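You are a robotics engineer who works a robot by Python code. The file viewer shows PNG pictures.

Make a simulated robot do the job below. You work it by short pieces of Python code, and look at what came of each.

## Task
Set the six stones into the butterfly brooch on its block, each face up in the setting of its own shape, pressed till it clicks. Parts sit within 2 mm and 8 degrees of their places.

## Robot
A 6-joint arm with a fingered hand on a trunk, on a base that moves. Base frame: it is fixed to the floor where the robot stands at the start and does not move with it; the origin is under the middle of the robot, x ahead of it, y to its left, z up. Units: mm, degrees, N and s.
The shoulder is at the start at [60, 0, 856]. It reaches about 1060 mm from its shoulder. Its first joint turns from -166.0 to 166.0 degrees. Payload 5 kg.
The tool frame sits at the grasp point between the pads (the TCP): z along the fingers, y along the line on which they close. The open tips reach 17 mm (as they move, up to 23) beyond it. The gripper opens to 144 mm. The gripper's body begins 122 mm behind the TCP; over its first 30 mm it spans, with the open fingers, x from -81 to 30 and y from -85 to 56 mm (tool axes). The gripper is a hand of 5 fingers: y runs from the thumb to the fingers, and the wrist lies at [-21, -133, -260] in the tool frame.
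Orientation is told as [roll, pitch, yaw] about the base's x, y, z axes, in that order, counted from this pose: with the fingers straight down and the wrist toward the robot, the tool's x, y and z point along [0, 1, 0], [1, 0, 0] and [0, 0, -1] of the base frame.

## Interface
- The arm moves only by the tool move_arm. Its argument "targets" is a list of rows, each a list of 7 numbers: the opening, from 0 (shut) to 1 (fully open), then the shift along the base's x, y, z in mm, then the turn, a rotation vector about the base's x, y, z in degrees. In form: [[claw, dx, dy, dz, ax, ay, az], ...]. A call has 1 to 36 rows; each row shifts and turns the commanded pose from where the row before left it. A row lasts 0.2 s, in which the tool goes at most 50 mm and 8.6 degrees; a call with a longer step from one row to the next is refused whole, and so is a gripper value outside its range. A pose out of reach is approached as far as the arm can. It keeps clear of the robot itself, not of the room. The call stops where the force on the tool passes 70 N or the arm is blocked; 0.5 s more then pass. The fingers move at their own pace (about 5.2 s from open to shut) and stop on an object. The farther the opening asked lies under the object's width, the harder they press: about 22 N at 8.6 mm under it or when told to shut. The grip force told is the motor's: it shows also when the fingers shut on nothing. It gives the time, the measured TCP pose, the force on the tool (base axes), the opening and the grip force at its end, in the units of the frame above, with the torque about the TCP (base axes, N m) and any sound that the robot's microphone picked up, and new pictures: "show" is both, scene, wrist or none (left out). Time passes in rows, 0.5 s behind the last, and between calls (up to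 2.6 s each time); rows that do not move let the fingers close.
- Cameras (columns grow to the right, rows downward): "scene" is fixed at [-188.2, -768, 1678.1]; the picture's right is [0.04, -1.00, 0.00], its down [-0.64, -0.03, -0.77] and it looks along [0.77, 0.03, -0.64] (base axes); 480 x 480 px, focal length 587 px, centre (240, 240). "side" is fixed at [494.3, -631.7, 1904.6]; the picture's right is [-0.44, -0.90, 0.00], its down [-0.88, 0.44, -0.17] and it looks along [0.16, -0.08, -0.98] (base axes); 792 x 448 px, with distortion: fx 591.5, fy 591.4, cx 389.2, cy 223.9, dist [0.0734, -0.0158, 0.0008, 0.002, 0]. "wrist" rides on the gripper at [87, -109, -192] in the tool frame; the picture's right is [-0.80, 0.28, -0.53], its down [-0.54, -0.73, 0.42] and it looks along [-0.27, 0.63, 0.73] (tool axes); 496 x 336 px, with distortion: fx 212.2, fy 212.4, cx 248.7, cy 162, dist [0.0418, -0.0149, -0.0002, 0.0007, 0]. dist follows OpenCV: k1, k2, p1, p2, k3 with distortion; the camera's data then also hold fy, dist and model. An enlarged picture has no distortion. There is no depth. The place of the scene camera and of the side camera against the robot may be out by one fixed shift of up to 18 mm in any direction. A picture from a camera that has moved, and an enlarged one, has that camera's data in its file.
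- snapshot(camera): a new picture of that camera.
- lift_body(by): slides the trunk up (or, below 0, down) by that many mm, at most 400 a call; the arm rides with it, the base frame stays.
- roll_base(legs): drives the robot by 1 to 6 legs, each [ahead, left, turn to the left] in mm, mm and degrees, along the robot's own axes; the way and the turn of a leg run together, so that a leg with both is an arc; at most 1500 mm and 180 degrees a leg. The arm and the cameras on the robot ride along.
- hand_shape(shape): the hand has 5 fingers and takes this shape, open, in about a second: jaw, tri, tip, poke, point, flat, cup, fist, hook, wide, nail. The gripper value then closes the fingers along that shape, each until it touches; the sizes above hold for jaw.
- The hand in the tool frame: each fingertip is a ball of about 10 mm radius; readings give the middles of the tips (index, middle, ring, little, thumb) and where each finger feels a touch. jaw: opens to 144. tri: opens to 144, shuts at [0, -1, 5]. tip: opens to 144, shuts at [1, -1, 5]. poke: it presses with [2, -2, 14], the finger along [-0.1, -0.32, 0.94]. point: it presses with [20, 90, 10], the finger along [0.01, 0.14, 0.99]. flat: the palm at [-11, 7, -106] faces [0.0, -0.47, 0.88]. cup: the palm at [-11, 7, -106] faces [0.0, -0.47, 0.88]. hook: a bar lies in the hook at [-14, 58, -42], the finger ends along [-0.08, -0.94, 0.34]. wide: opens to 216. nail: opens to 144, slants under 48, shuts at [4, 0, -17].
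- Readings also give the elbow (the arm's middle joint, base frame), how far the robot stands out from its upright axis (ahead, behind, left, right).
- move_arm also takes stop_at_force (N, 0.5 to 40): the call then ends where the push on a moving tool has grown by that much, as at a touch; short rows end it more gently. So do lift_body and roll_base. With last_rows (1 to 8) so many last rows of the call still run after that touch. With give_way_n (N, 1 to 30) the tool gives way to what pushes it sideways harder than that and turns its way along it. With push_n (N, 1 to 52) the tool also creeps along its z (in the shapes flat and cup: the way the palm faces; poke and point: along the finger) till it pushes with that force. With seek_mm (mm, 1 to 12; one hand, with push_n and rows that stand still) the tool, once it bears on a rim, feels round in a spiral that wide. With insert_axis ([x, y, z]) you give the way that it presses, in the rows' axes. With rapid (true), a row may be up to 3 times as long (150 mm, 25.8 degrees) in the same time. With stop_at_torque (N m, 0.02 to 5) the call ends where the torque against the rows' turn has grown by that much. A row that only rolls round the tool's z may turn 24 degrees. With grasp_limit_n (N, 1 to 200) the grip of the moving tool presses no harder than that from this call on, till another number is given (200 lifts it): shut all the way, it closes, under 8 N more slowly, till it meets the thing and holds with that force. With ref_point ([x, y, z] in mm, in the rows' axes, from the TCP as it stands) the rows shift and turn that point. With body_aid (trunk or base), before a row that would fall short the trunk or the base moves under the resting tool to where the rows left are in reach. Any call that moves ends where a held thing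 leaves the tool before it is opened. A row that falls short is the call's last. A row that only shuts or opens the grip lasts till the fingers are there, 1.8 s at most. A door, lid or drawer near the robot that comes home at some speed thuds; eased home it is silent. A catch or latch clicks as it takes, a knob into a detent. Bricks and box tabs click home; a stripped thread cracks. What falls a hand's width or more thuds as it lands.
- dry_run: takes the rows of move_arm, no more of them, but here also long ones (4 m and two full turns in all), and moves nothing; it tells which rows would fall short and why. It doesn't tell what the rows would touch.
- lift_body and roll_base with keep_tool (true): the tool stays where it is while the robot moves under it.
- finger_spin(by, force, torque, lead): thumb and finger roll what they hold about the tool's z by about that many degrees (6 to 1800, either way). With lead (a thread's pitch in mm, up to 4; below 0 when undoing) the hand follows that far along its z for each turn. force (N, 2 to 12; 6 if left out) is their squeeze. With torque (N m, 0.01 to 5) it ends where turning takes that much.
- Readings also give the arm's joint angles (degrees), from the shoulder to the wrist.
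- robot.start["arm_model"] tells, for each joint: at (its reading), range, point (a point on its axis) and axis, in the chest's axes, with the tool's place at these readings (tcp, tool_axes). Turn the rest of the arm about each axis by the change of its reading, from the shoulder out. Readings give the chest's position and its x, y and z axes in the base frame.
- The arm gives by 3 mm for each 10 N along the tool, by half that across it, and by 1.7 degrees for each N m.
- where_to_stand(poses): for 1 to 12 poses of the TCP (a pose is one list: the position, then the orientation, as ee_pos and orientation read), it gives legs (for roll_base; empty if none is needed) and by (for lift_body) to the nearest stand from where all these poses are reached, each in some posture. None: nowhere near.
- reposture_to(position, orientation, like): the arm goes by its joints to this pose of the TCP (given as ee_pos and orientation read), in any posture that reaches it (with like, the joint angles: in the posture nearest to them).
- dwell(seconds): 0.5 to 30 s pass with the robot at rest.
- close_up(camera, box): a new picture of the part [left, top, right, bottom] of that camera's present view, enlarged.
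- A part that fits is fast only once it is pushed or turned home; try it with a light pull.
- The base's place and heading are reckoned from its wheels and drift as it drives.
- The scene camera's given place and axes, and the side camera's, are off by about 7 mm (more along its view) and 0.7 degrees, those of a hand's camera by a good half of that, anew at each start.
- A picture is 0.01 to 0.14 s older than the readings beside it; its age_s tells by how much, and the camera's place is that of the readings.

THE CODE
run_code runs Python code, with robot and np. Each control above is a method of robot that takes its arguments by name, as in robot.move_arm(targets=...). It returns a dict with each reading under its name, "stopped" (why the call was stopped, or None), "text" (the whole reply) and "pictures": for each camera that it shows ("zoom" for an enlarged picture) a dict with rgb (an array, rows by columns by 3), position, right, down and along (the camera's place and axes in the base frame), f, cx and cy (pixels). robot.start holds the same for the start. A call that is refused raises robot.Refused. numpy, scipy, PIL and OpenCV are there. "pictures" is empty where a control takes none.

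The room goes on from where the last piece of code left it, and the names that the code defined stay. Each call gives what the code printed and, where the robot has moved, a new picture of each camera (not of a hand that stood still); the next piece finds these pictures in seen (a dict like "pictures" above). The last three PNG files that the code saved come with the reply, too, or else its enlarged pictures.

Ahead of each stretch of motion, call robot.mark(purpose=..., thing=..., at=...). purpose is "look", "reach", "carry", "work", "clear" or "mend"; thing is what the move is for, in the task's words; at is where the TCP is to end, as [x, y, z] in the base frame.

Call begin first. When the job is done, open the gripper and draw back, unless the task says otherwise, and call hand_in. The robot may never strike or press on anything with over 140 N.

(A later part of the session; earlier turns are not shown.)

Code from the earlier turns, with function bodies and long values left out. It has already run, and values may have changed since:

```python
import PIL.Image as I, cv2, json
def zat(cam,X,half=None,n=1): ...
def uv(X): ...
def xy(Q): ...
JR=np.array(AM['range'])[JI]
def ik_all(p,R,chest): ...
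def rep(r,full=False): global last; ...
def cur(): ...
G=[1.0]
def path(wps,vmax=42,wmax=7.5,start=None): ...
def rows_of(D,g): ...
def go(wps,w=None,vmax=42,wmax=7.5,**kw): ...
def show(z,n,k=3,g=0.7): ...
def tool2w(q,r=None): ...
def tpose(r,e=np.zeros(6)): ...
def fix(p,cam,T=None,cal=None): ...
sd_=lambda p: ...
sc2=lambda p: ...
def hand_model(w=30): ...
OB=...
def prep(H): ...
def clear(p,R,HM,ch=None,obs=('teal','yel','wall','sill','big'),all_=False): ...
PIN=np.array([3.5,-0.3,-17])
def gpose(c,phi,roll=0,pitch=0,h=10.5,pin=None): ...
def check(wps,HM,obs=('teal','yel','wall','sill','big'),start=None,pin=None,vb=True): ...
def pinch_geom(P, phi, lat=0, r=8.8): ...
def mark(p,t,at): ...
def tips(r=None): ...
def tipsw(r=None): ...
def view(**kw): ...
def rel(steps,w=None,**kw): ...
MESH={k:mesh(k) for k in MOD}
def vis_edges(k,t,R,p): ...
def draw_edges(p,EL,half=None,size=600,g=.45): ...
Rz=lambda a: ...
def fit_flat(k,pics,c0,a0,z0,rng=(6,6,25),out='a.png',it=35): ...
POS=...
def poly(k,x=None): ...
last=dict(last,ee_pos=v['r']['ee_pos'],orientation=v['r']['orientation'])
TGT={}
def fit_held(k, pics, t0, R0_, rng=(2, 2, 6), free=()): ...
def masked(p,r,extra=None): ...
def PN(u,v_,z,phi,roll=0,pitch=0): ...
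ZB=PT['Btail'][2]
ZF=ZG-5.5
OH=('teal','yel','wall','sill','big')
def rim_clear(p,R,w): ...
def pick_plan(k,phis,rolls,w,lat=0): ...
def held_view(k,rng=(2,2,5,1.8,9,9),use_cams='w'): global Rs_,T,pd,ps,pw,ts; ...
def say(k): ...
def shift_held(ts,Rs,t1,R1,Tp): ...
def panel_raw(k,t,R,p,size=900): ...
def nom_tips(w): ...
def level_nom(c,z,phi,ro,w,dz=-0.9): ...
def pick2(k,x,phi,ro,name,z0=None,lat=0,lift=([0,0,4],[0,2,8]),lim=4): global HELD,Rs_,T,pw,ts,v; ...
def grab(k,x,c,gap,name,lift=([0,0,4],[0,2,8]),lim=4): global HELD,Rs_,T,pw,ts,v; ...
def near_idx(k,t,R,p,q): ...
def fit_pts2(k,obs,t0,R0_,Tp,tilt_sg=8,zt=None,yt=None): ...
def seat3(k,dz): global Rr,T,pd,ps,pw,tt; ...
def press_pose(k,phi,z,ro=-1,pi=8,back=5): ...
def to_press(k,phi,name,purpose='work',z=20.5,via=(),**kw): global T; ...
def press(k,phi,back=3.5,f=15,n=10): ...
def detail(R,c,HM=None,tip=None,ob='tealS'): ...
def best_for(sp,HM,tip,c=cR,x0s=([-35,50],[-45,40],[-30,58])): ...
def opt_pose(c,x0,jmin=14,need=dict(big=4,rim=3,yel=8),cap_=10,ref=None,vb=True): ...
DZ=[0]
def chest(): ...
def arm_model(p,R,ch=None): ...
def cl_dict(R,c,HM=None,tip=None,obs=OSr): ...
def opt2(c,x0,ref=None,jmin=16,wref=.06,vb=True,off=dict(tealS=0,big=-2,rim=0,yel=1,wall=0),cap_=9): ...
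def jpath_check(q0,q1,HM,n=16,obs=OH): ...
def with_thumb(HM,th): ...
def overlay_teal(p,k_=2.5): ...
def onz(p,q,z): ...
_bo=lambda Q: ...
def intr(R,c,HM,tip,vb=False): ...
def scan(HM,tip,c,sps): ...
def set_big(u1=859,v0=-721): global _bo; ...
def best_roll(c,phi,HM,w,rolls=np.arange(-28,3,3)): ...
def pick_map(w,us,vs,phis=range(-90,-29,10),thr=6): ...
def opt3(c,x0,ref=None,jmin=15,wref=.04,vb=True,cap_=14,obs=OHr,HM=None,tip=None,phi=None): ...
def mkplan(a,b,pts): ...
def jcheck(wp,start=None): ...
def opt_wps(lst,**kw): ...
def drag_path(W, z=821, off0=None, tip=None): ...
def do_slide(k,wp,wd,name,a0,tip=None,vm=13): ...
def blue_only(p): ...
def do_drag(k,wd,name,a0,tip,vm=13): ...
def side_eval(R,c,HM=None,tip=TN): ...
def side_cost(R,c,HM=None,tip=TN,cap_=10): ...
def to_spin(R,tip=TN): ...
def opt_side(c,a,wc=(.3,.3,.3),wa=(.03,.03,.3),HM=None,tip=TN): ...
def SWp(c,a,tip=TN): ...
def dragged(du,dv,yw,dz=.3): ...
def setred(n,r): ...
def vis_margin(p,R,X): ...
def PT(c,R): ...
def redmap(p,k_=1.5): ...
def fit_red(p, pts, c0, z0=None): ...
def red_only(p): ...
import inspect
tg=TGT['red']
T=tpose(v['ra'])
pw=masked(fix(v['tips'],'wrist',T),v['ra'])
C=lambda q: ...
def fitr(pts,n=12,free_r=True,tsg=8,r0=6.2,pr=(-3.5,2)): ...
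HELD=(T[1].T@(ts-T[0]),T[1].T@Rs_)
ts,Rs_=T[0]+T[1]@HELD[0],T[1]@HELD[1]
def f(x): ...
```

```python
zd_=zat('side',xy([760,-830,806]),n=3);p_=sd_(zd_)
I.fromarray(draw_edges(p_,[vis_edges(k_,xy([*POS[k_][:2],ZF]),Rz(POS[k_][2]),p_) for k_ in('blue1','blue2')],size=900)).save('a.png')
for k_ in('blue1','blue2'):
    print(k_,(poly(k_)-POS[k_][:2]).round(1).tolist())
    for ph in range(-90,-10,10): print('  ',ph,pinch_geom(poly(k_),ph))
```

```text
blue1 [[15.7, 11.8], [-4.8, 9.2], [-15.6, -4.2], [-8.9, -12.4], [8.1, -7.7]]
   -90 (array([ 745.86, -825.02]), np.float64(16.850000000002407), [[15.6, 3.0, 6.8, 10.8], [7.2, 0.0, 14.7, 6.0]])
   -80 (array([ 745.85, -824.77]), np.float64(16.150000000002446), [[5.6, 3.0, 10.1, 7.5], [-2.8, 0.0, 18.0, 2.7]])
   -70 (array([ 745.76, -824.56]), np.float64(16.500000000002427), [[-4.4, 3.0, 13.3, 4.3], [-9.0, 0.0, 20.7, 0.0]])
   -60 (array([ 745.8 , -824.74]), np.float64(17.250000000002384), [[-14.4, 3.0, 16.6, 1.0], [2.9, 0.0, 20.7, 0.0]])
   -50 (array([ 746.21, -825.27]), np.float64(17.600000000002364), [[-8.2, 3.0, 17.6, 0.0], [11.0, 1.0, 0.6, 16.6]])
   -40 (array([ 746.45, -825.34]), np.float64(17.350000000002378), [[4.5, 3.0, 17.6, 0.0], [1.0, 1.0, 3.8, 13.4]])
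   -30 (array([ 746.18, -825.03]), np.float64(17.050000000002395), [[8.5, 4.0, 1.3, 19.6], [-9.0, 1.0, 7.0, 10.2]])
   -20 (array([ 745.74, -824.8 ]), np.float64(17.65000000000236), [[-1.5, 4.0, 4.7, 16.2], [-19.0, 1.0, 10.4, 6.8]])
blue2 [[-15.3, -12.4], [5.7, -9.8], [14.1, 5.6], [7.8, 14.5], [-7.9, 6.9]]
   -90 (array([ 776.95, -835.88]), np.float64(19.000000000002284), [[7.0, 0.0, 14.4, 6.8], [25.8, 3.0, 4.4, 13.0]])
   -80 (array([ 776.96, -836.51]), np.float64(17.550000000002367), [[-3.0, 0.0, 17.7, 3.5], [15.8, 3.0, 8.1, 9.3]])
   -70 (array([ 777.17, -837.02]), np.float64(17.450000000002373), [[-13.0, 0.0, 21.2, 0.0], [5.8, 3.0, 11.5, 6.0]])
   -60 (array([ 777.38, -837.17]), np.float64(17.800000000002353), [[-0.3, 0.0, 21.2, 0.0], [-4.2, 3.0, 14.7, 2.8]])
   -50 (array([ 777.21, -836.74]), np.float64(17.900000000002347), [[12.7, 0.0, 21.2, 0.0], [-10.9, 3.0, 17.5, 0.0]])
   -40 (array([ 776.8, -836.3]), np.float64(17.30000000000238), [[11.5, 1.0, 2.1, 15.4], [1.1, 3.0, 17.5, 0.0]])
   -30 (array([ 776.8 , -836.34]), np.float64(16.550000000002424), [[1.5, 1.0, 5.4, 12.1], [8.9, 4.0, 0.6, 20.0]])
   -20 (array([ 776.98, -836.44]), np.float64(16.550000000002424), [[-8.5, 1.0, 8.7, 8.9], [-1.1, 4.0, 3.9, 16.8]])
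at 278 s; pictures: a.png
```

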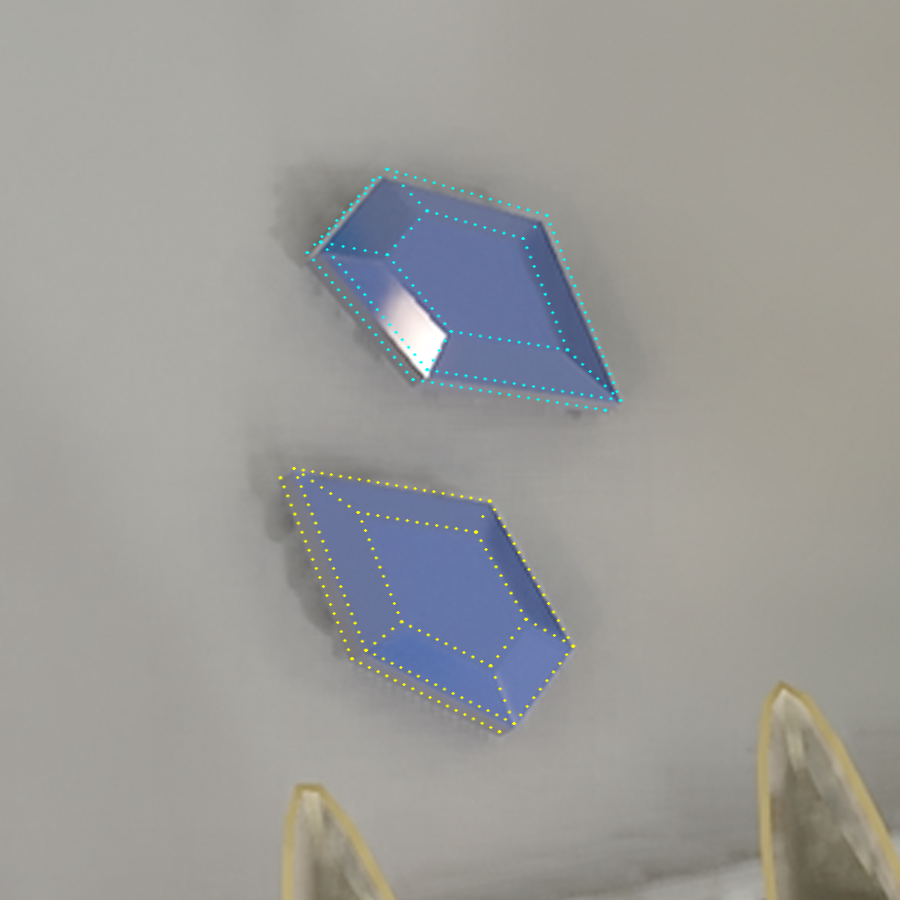

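```python
print(nom_tips(18))
def stone_pts(k,dz=-2.4):
    Vt,_,_,E,_=MESH[k];W=uv(xy([*TGT[k][:2],ZB+dz])+Vt@Rz(TGT[k][2]).T)
    return np.vstack([W[a]+(W[b]-W[a])*t for a,b in E for t in np.linspace(0,1,9)])
sc_=9;im=np.full((900,1100,3),255,'uint8');px=lambda q:(int(550-(q[1]+360)*sc_),int(450-(q[0]-940)*sc_))
for k_ in TGT:
    cv2.polylines(im,[np.array([px(q) for q in poly(k_,TGT[k_])])],True,(0,0,0),2)
for k_,phs in(('blue1',(-62,-38,-15)),('blue2',(22,45,67))):
    for ph,col in zip(phs,((255,0,0),(0,160,0),(0,0,255))):
        c,gap,ang=pinch_geom(poly(k_,TGT[k_]),ph);y=np.array([np.cos(np.radians(ph)),np.sin(np.radians(ph))])
        for s in(1,-1): cv2.circle(im,px(c+s*y*(gap/2+10.4)),int(7*sc_),col,1);cv2.line(im,px(c+s*y*(gap/2+10.4)),px(c+s*y*(gap/2+30)),col,1)
I.fromarray(im).save('a.png')
```

```text
(array([  4.3,  19.7, -15. ]), array([  3.7, -20.5, -16.8]))
at 278 s; pictures: a.png
```

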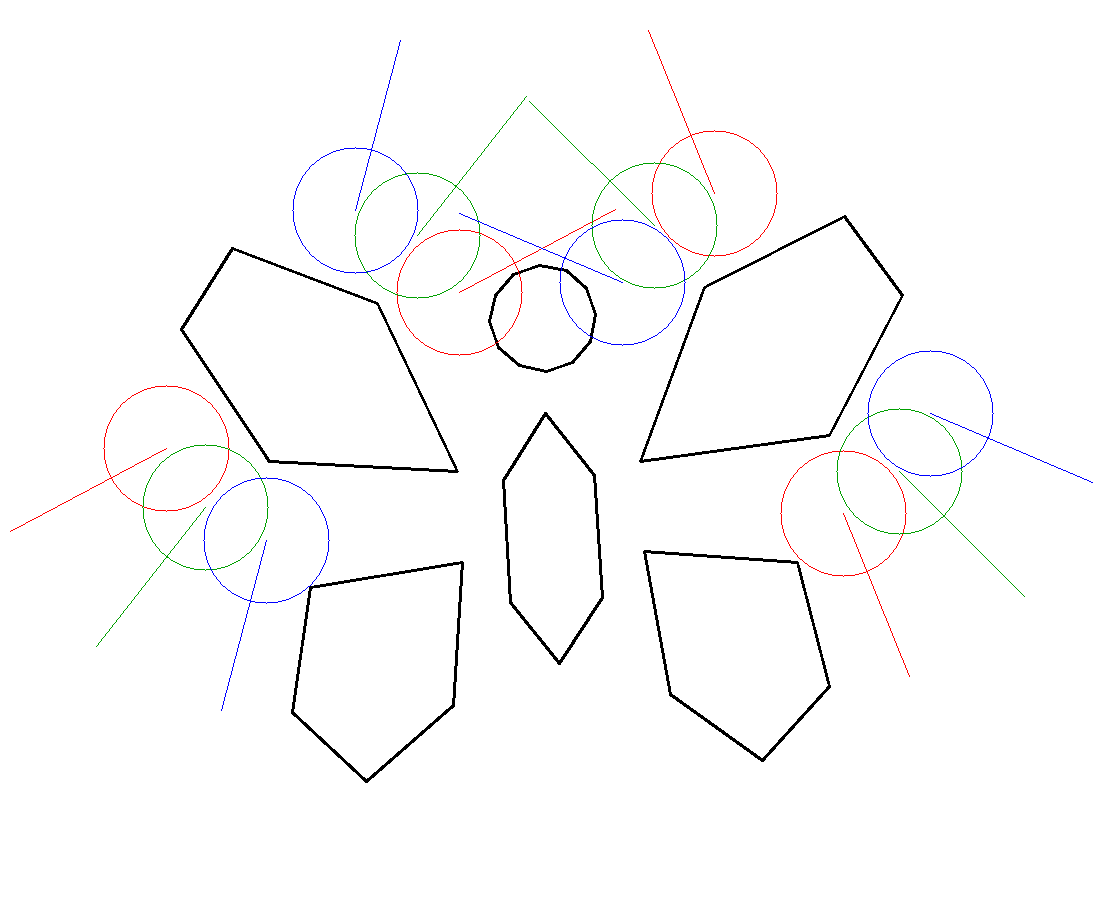

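```python
k='blue1';W=26;HM=prep(hand_model(W))
pick_plan(k,(-80,-76,-72),(-19,-22,-25),W)
sdp=sd_(robot.snapshot(camera='side')['pictures']['side']) if 0 else None
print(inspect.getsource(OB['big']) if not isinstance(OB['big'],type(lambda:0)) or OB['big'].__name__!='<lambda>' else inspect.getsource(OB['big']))
z_=sd_(zat('side',xy([850,-230,830]),half=70));show(z_,'a.png',1.3,.7)
for q in ((800,-240),(820,-230),(850,-200),(850,-150)): print(q,OB['big'](np.array([[*q,840.]])))
```

```text
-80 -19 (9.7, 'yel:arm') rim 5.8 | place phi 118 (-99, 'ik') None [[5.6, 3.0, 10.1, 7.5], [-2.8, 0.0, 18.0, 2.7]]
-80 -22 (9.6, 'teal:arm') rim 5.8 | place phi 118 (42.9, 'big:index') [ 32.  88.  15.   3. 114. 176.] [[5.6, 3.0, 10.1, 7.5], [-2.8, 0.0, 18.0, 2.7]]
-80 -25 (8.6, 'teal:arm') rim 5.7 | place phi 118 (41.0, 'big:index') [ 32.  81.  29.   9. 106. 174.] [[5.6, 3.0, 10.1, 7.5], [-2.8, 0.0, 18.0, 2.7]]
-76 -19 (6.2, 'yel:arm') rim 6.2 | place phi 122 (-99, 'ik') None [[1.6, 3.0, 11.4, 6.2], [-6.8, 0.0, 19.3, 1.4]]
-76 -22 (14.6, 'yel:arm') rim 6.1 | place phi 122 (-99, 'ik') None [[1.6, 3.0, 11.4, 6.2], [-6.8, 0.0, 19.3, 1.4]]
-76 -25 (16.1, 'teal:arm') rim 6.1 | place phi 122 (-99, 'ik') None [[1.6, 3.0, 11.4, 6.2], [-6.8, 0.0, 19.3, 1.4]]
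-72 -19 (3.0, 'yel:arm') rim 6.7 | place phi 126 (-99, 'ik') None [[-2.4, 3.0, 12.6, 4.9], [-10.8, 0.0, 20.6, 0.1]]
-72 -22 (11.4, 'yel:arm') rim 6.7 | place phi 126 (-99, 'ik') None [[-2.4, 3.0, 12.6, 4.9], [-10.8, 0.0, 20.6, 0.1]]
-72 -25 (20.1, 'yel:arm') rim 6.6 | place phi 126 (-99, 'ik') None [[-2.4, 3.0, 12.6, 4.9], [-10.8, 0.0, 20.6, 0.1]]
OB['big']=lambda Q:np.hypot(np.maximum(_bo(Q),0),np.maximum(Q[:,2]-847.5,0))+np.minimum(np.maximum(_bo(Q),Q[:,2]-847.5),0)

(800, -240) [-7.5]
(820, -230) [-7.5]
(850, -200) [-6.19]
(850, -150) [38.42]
at 278 s; pictures: a.png
```

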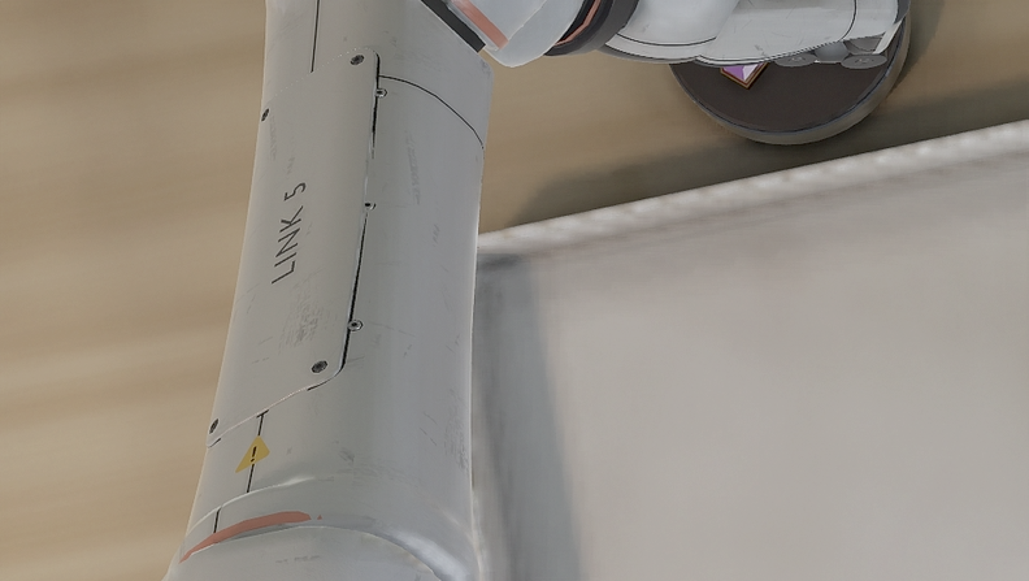

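```python
for c in ((900,-150),(905,-200),(890,-130),(860,-100),(900,-260),(905,-530)):
    o=[]
    for ph in(-90,-80,-60,-30,-10,10,40,70,95):
        p,R=gpose(xy([*c,800]),ph,-4,-1,h=11.3);q=ik_all(p,R,chest());cl=clear(p,R,HM,obs=OH)
        o.append((ph,int(cl[0]),q[0][3:5].round().astype(int).tolist() if q else None))
    print(c,o)
phi,ro=-78,-22
c,gap,ang=pinch_geom(poly(k),phi);hov=level_nom(c,ZF+22,phi,ro,W)
p,R=cur();ph_=uv(hov[0]+hov[1]@PIN)
wp=[(p+[0,0,14],R),PN(900,-430,884,-71,-4,3),PN(775,-660,892,-75,-16,0),(xy([ph_[0]+2,ph_[1]+40,870])-hov[1]@PIN,hov[1]),hov]
check(wp,HM,obs=OH,pin=PIN);J=jcheck(wp)
P,Rr,D=path(wp,8,2);print(min(rim_clear(a,b,W) for a,b in zip(P,Rr)),len(path(wp)[2]))
```

```text
(900, -150) [(-90, -99, [174, -95]), (-80, -99, [165, -84]), (-60, 0, [149, -64]), (-30, 8, [121, -37]), (-10, 19, [97, -20]), (10, 10, [35, -5]), (40, -8, [-96, -23]), (70, 7, [-111, -50]), (95, 32, [-115, -75])]
(905, -200) [(-90, -99, [170, -90]), (-80, -1, [162, -79]), (-60, 0, [145, -60]), (-30, 2, [116, -33]), (-10, -16, [90, -17]), (10, -24, [-11, -4]), (40, -12, [-98, -27]), (70, 11, [-112, -54]), (95, 37, [-116, -79])]
(890, -130) [(-90, -99, [175, -95]), (-80, -99, [166, -85]), (-60, 1, [150, -65]), (-30, 9, [122, -38]), (-10, 18, [98, -22]), (10, 30, [44, -7]), (40, 4, [-92, -21]), (70, 4, [-110, -48]), (95, 25, [-115, -72])]
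(860, -100) [(-90, -99, [176, -94]), (-80, -99, [167, -84]), (-60, 24, [150, -66]), (-30, 11, [121, -40]), (-10, 20, [96, -24]), (10, 31, [47, -10]), (40, 33, [-80, -19]), (70, 16, [-106, -44]), (95, 21, [-114, -67])]
(900, -260) [(-90, -99, [165, -83]), (-80, -6, [157, -74]), (-60, -4, [140, -55]), (-30, -23, [109, -29]), (-10, -28, [76, -13]), (10, -27, [-47, -7]), (40, -17, [-100, -31]), (70, 7, [-113, -58]), (95, 21, [-116, -83])]
(905, -530) [(-90, -6, [153, -68]), (-80, -1, [145, -58]), (-60, 0, [129, -39]), (-30, -18, [109, -11]), (-10, -24, [-112, -7]), (10, -24, [-109, -26]), (40, -12, [-115, -55]), (70, -2, [-113, -94]), (95, -99, None)]
    (12.6, 'teal:arm', array([ 746., -825.,  828.]))
    (15.0, 'yel:arm', array([ 746., -825.,  828.]))
    (21.1, 'big:thumb', array([ 747., -796.,  863.]))
    (37.6, 'sill:rest', array([ 746., -825.,  828.]))
min |j5| 55 j4 141.0 159.0 j6 -95.0 -70.0 max step [1. 2. 3. 2. 1. 1.] end [ 51.  66.  60. 141. -59. -95.]
16.80704998874236 17
at 278 s; pictures: none, as the robot has not moved
```

```python
mark('reach','blue stone for the upper left wing',hov[0]-[0,0,11])
P,Rr,D=path(wp);rows=rows_of(D,W/144);rows[0][0]=0.;G[0]=W/144
rep(robot.move_arm(targets=rows));print(last['fingertips'],tipsw())
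v=view();show(v['tips'],'a.png',2,.45)
x=fit_flat(k,[masked(fix(v['tips'],'wrist',tpose(v['r'])),v['r'])],POS[k][:2],POS[k][2],ZF,(5,5,8),out='c.png')
show(zat('side',[841,-598,803],n=2),'b.png',1.5,.6)
```

```text
t 282.3 stop None | uv [ 737.51 -824.4   810.7 ] phi -77.9 ori [-22.1, -0.6, -92.4] F [-0.8, -0.3, -0.3] w 29.3 gf 0.1
    {"joints allow a turn about the tool's z of": [30.0, -40.0]}
[[2.5, 25.5, -15.4], [-11.9, -5.8, -66.6], [-35.0, -10.1, -78.1], [-50.7, -10.2, -87.8], [2.4, -23.8, -17.9]] [array([ 750.75, -847.5 ,  824.29]), array([ 741.24, -799.09,  826.13])]
blue1 uv,angle [ 748.04 -822.44   12.27] score 0.54
at 282 s; pictures: scene, wrist, side, a.png, c.png, b.png
```

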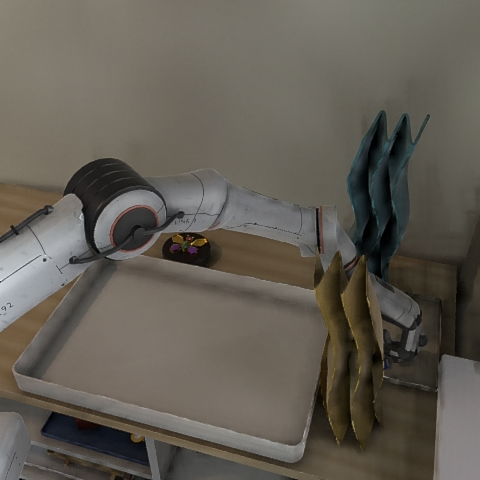

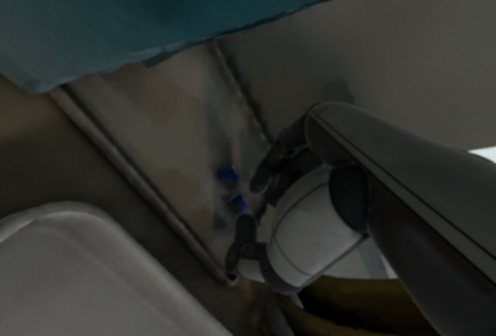

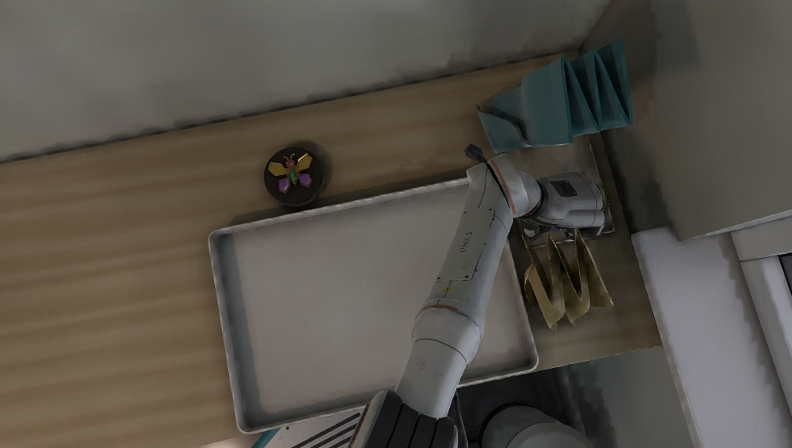

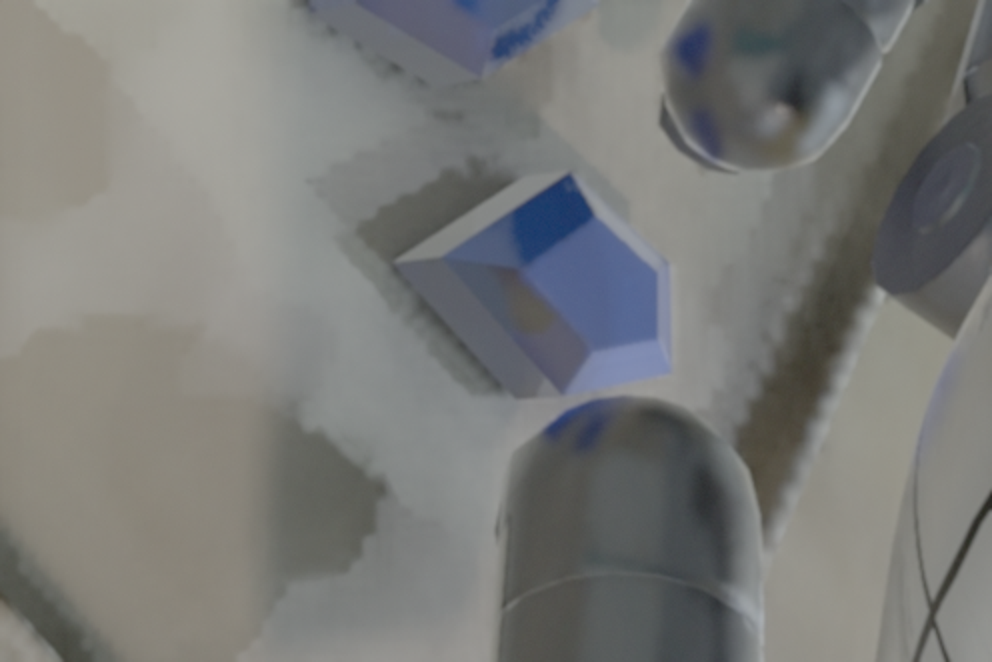

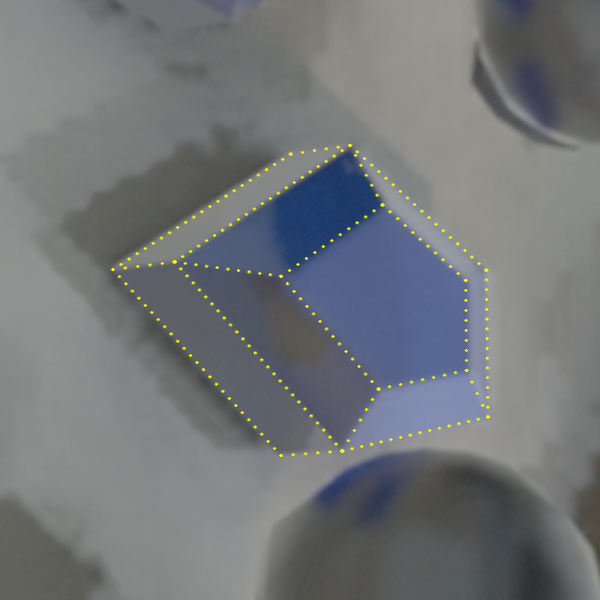

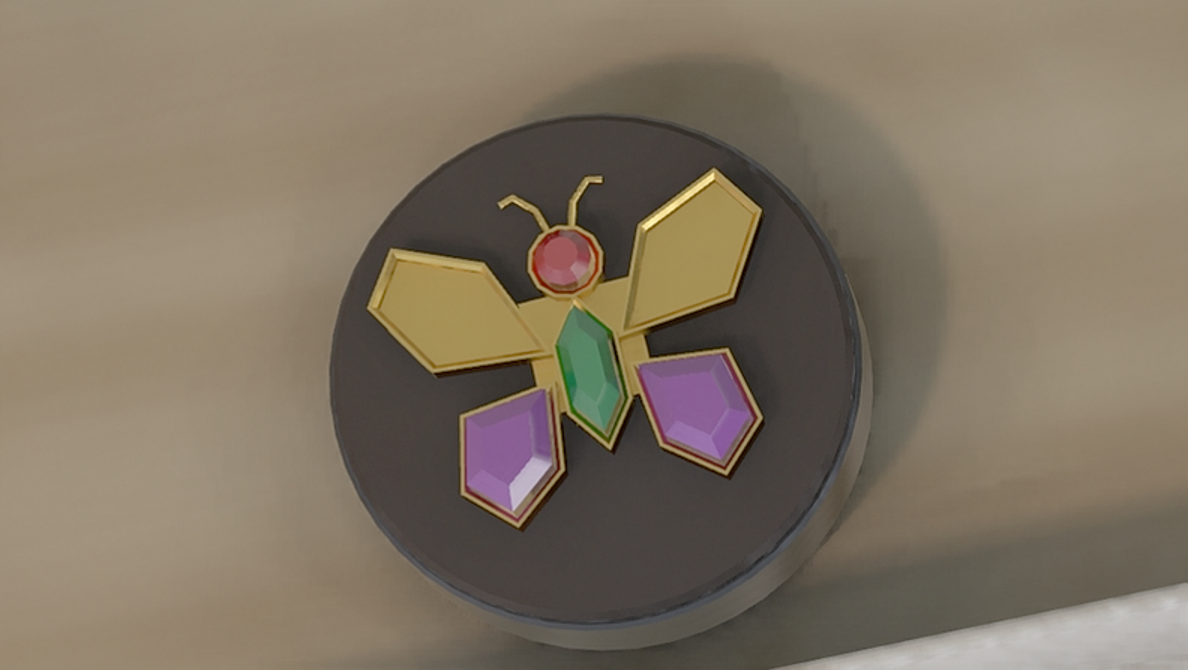

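```python
NB1='blue stone for the upper left wing';NB2='blue stone for the upper right wing'
SPOT=np.array([745.,-450.])
def grab(k,x,c,gap,name,lift=([0,0,4],[0,2,8]),lim=4):
    global v,T,HELD,pw,ts,Rs_
    rel([[0,0,0]],w=0,grasp_limit_n=lim);print(last['fingertips'],'expected gap %.1f'%gap)
    if abs(last['gripper_width']-gap)>5: print('check width');return
    mark('carry',name,xy(DEST));rel(list(lift))
    v=view();T=tpose(v['r']);pw=masked(fix(v['tips'],'wrist',T),v['r']);mid=tool2w(sum(tips())/2,v['r']);show(v['tips'],'b.png',2,.45)
    (ts,Rs_),im1=fit_held(k,[pw],mid+xy([*(x[:2]-c),-11.6]),Rz(x[2]),(2.5,2.5,7))
    (ts2,Rs2),im2=fit_held(k,[pw],ts,Rs_,(1,1,3,7,7),'ab');HELD=(T[1].T@(ts-T[0]),T[1].T@Rs_)
    I.fromarray(np.hstack(im1+im2)).save('a.png');print('HELD',HELD[0]);return True
DEST=[*SPOT,801]
phi,ro=-80,-20.5
pick2(k,x,phi,ro,NB1)
```

```text
t 284.6 stop stopped in row 9: the force on the tool changed by as much as was asked; the commanded pose now lies on the row's line, as far along as the tool got | uv [ 737.33 -824.14  800.8 ] phi -79.1 ori [-20.9, -1.6, -93.6] F [0.3, 0.3, 0.1] w 27.4 gf 3.6
    {"joints allow a turn about the tool's z of": [30.0, -40.0], 'stopped in row 9': "the force on the tool changed by as much as was asked; the commanded pose now lies on the row's line, as far along as the tool got"}
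[array([ 750.98, -844.72,  815.69]), array([ 742.53, -800.45,  817.72])]
t 285.9 stop None | uv [ 738.13 -824.03  800.5 ] phi -79.1 ori [-20.9, -1.6, -93.6] F [0.1, -0.8, 1.6] w 14.3 gf 4.0
    {'mean force': [-0.19, -0.81, 1.53], 'touch': [[3.7, 9.8, -7.0], None, None, None, [3.5, -9.9, -8.6]], "joints allow a turn about the tool's z of": [30.0, -40.0]}
[[4.1, 17.4, -15.8], [-12.0, -5.9, -73.2], [-35.0, -9.6, -84.3], [-51.0, -10.7, -93.1], [2.6, -18.1, -18.1]] expected gap 16.2
t 286.8 stop None | uv [ 738.17 -822.99  814.  ] phi -79.1 ori [-20.9, -1.6, -93.6] F [-0.3, 1.0, 0.0] w 13.1 gf 2.6
    {'touch': [[-2.2, 9.0, -8.1], None, None, None, [3.0, -11.1, -7.5]], "joints allow a turn about the tool's z of": [30.0, -40.0]}
held blue1 [-1.27  0.89  2.05] score 0.27
held blue1 [ 0.09  0.04 -2.88  0.94  7.7 ] score 0.30
HELD [ 6.47 -1.71 -5.21]
at 287 s; pictures: scene, wrist, side, b.png, a.png
```

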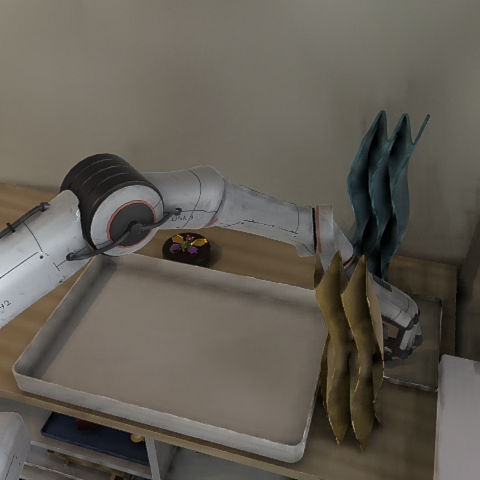

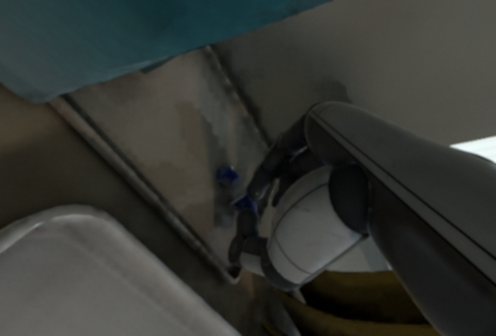

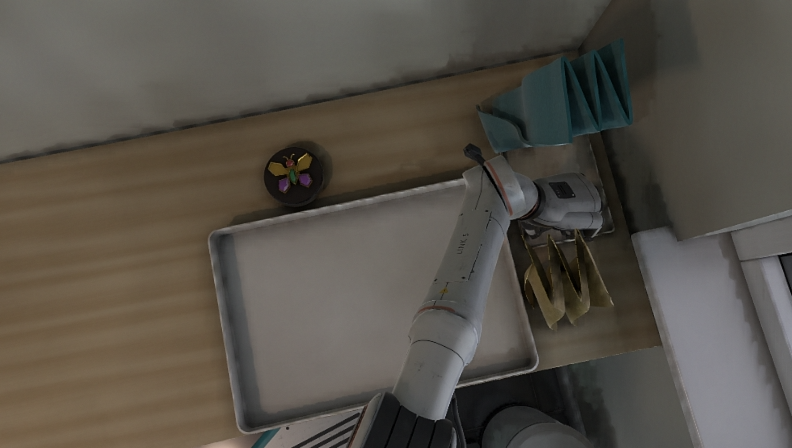

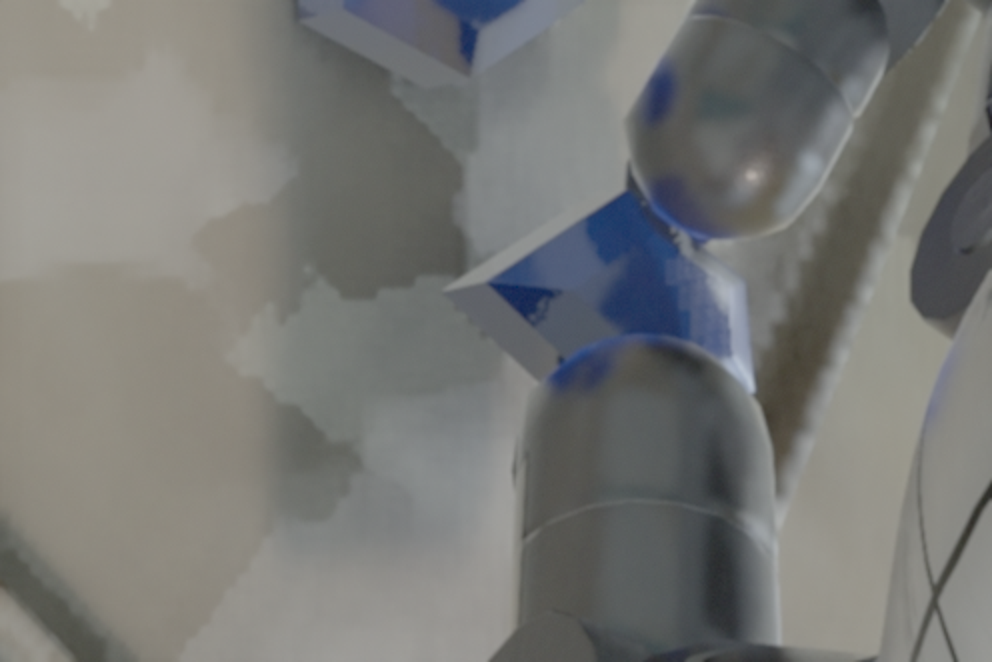

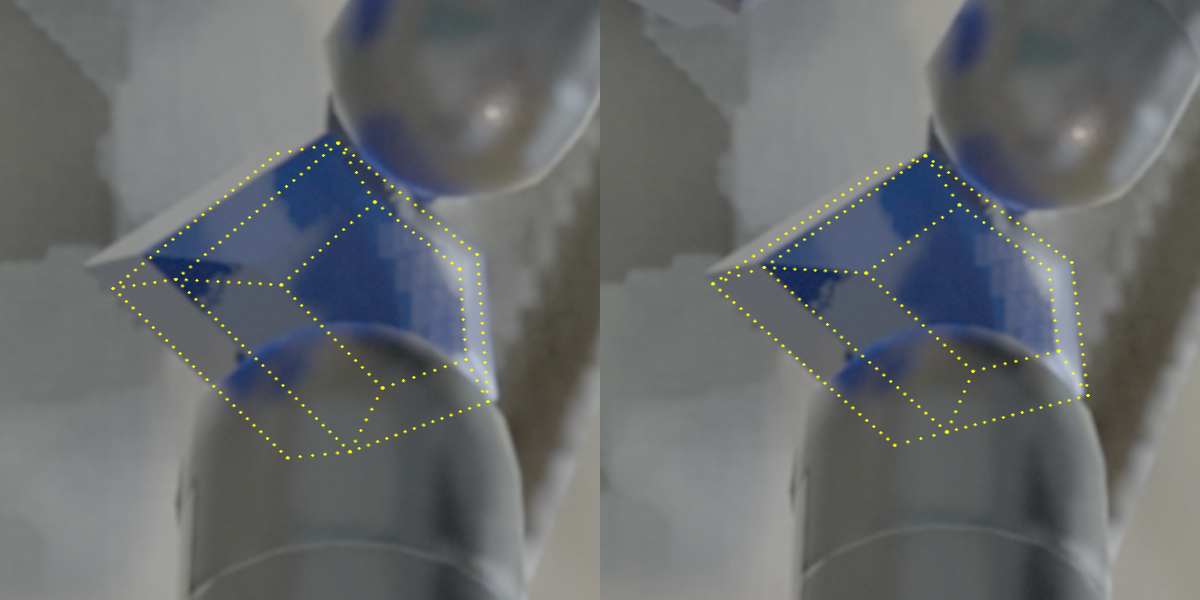

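```python
p,R=cur();pn=uv(p+R@PIN);HM=prep(hand_model(14))
wp=[(xy([pn[0]+2,pn[1]+40,872])-R@PIN,R),PN(755,-670,892,-66,-16,0),PN(745,-540,890,-15,-8,0),PN(*SPOT,866,62,-6,0)]
check(wp,HM,obs=OH,pin=PIN);J=jcheck(wp);P,Rr,D=path(wp);print(len(D));print(robot.dry_run(targets=rows_of(D,0))['text'])
```

```text
(8.0, 'big:index', array([ 745., -450.,  866.]))
    (16.1, 'yel:palm', array([ 754., -700.,  890.]))
    (16.4, 'teal:arm', array([ 747., -821.,  829.]))
    (42.6, 'sill:rest', array([ 747., -821.,  829.]))
min |j5| 4 j4 -113.0 142.0 j6 -92.0 62.0 max step [ 1.  3.  5. 43.  4. 38.] end [  48.   40.  100. -113.  -60.   61.]
24
would fall short: row 12, 13, 14 (row 12: the arm can't take that pose from this posture; short by 5.0 mm and 3.0 degrees; another posture of the arm reaches the last pose; with body_aid the robot looks for a place from which the rows are in reach)
fingertips at the last pose, as now bent (base frame): [[620.0, -609.0, 865.0], [612.0, -632.0, 928.0], [627.0, -649.0, 940.0], [637.0, -661.0, 949.0], [597.0, -635.0, 866.0]]
at 287 s; pictures: scene, wrist, side
```

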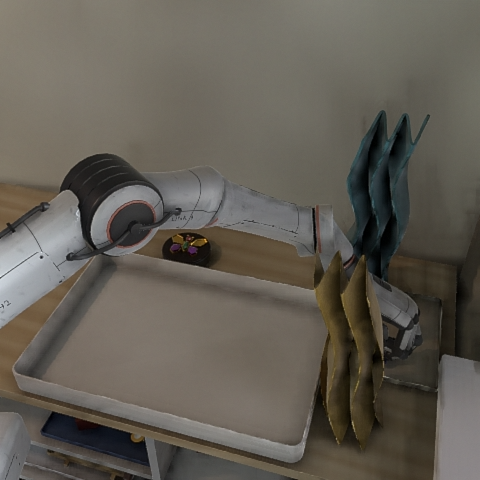

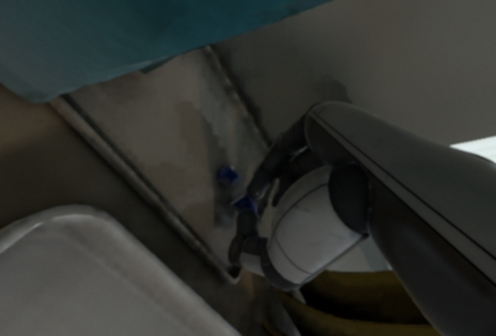

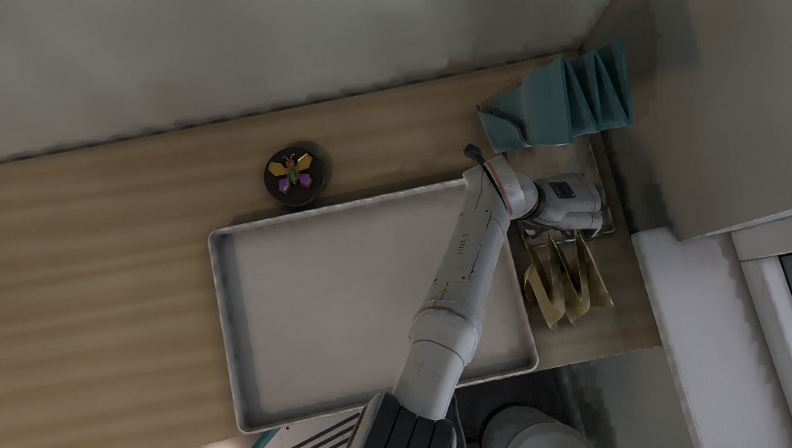

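```python
SPOT=np.array([725.,-425.]);DEST=[*SPOT,801]
wp=[(xy([pn[0]+2,pn[1]+40,872])-R@PIN,R),PN(752,-670,888,-71,-17,0),PN(728,-475,876,-24,-8,4),PN(*SPOT,866,62,-6,0)]
check(wp,HM,obs=OH,pin=PIN);J=jcheck(wp);P,Rr,D=path(wp);print(len(D));print(robot.dry_run(targets=rows_of(D,0))['text'])
```

```text
(8.0, 'big:index', array([ 724., -425.,  866.]))
    (15.8, 'yel:palm', array([ 752., -689.,  887.]))
    (16.4, 'teal:arm', array([ 747., -821.,  829.]))
    (42.6, 'sill:rest', array([ 747., -821.,  829.]))
min |j5| 4 j4 -111.0 142.0 j6 -92.0 60.0 max step [ 1.  3.  4. 44.  4. 40.] end [  47.   37.  107. -111.  -57.   58.]
25
would fall short: row 14, 15, 16, 17, 18 (row 14: the arm can't take that pose from this posture; short by 6.0 mm and 5.0 degrees; another posture of the arm reaches the last pose; with body_aid the robot looks for a place from which the rows are in reach)
fingertips at the last pose, as now bent (base frame): [[607.0, -579.0, 865.0], [599.0, -602.0, 927.0], [613.0, -619.0, 939.0], [624.0, -632.0, 949.0], [584.0, -606.0, 866.0]]
at 287 s; pictures: scene, wrist, side
```

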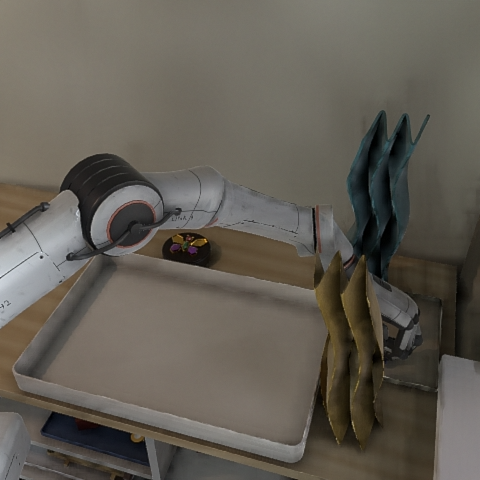

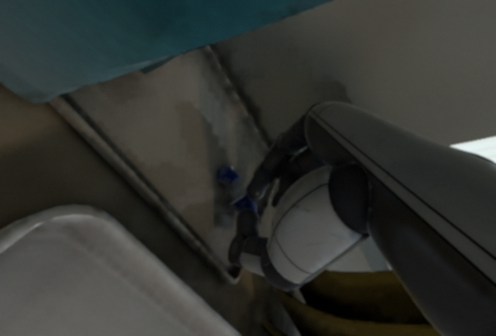

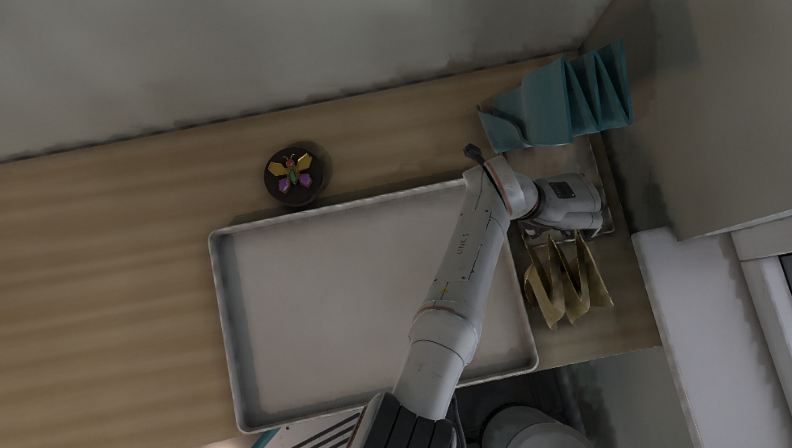

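```python
for pi in(-6,-12):
    wp=[(xy([pn[0]+2,pn[1]+40,872])-R@PIN,R),PN(752,-670,890,-71,-17,-2),PN(728,-475,880,-24,-8,pi),PN(725,-440,874,15,-6,pi*.8),PN(*SPOT,866,62,-6,0)]
    check(wp,HM,obs=OH,pin=PIN);J=jcheck(wp);P,Rr,D=path(wp);print(len(D));print(robot.dry_run(targets=rows_of(D,0))['text'])
```

```text
(8.0, 'big:index', array([ 725., -425.,  866.]))
    (14.8, 'yel:palm', array([ 752., -684.,  890.]))
    (16.4, 'teal:arm', array([ 747., -821.,  829.]))
    (42.6, 'sill:rest', array([ 747., -821.,  829.]))
min |j5| 22 j4 -111.0 142.0 j6 -92.0 58.0 max step [ 1.  3.  4. 11.  3.  7.] end [  47.   37.  107. -111.  -57.   58.]
25
every row is in reach
fingertips at the last pose, as now bent (base frame): [[607.0, -579.0, 865.0], [599.0, -602.0, 927.0], [614.0, -619.0, 940.0], [624.0, -632.0, 949.0], [584.0, -606.0, 866.0]]
    (8.0, 'big:index', array([ 725., -425.,  866.]))
    (14.9, 'yel:palm', array([ 752., -692.,  889.]))
    (16.4, 'teal:arm', array([ 747., -821.,  829.]))
    (42.6, 'sill:rest', array([ 747., -821.,  829.]))
min |j5| 33 j4 -111.0 142.0 j6 -92.0 58.0 max step [ 1.  3.  4. 10.  3.  8.] end [  47.   37.  107. -111.  -57.   58.]
25
every row is in reach
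fingertips at the last pose, as now bent (base frame): [[607.0, -579.0, 865.0], [599.0, -602.0, 927.0], [613.0, -619.0, 939.0], [624.0, -632.0, 949.0], [584.0, -606.0, 866.0]]
at 287 s; pictures: scene, wrist, side
```

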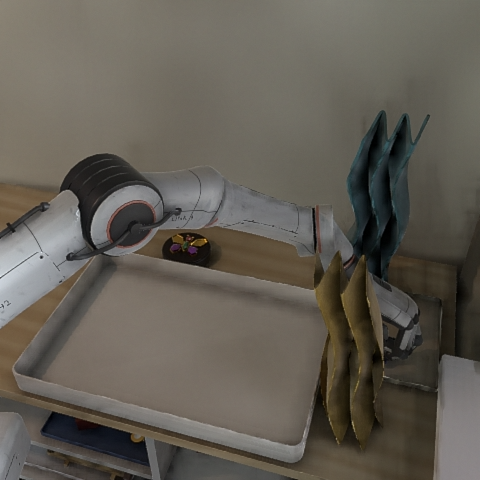

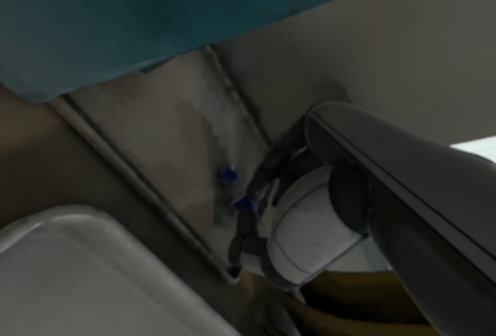

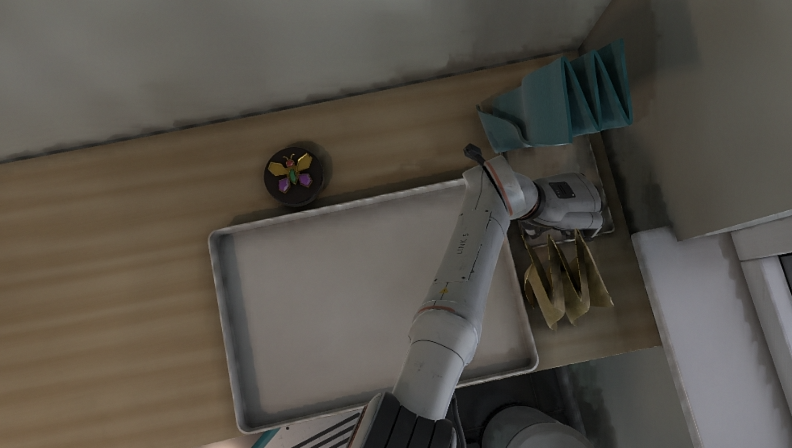

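```python
pi=-7
wp=[(xy([pn[0]+2,pn[1]+40,872])-R@PIN,R),PN(752,-670,890,-71,-17,-2),PN(728,-475,880,-24,-8,pi),PN(725,-440,874,15,-6,pi*.8),PN(*SPOT,866,62,-6,-1)]
mark('carry',NB1,xy(DEST));go(wp);print(last['fingertips'],last['joint angles'])
v=view();T=tpose(v['r']);pw=masked(fix(v['tips'],'wrist',T),v['r']);show(v['tips'],'a.png',2,.45)
X=T[0]+T[1]@HELD[0];zs=zat('scene',X,n=2);show(zs,'b.png',2,.6);ps=sc2(zs)
```

```text
t 292.3 stop None | uv [ 729.24 -426.19  850.  ] phi 61.9 ori [-5.5, -1.1, 47.4] F [0.4, -0.3, -0.1] w 12.7 gf 3.2
    {'touch': [[-2.4, 8.9, -7.3], None, None, None, [2.8, -10.8, -6.8]], "joints allow a turn about the tool's z of": [70.0, -120.0]}
[[3.2, 15.9, -15.2], [-12.0, -4.2, -77.5], [-34.8, -8.4, -88.0], [-52.3, -9.3, -95.8], [3.2, -19.2, -17.0]] [47.3, 37.2, 0.0, 106.1, -110.1, -58.3, 58.0]
at 292 s; pictures: scene, wrist, side, a.png, b.png
```

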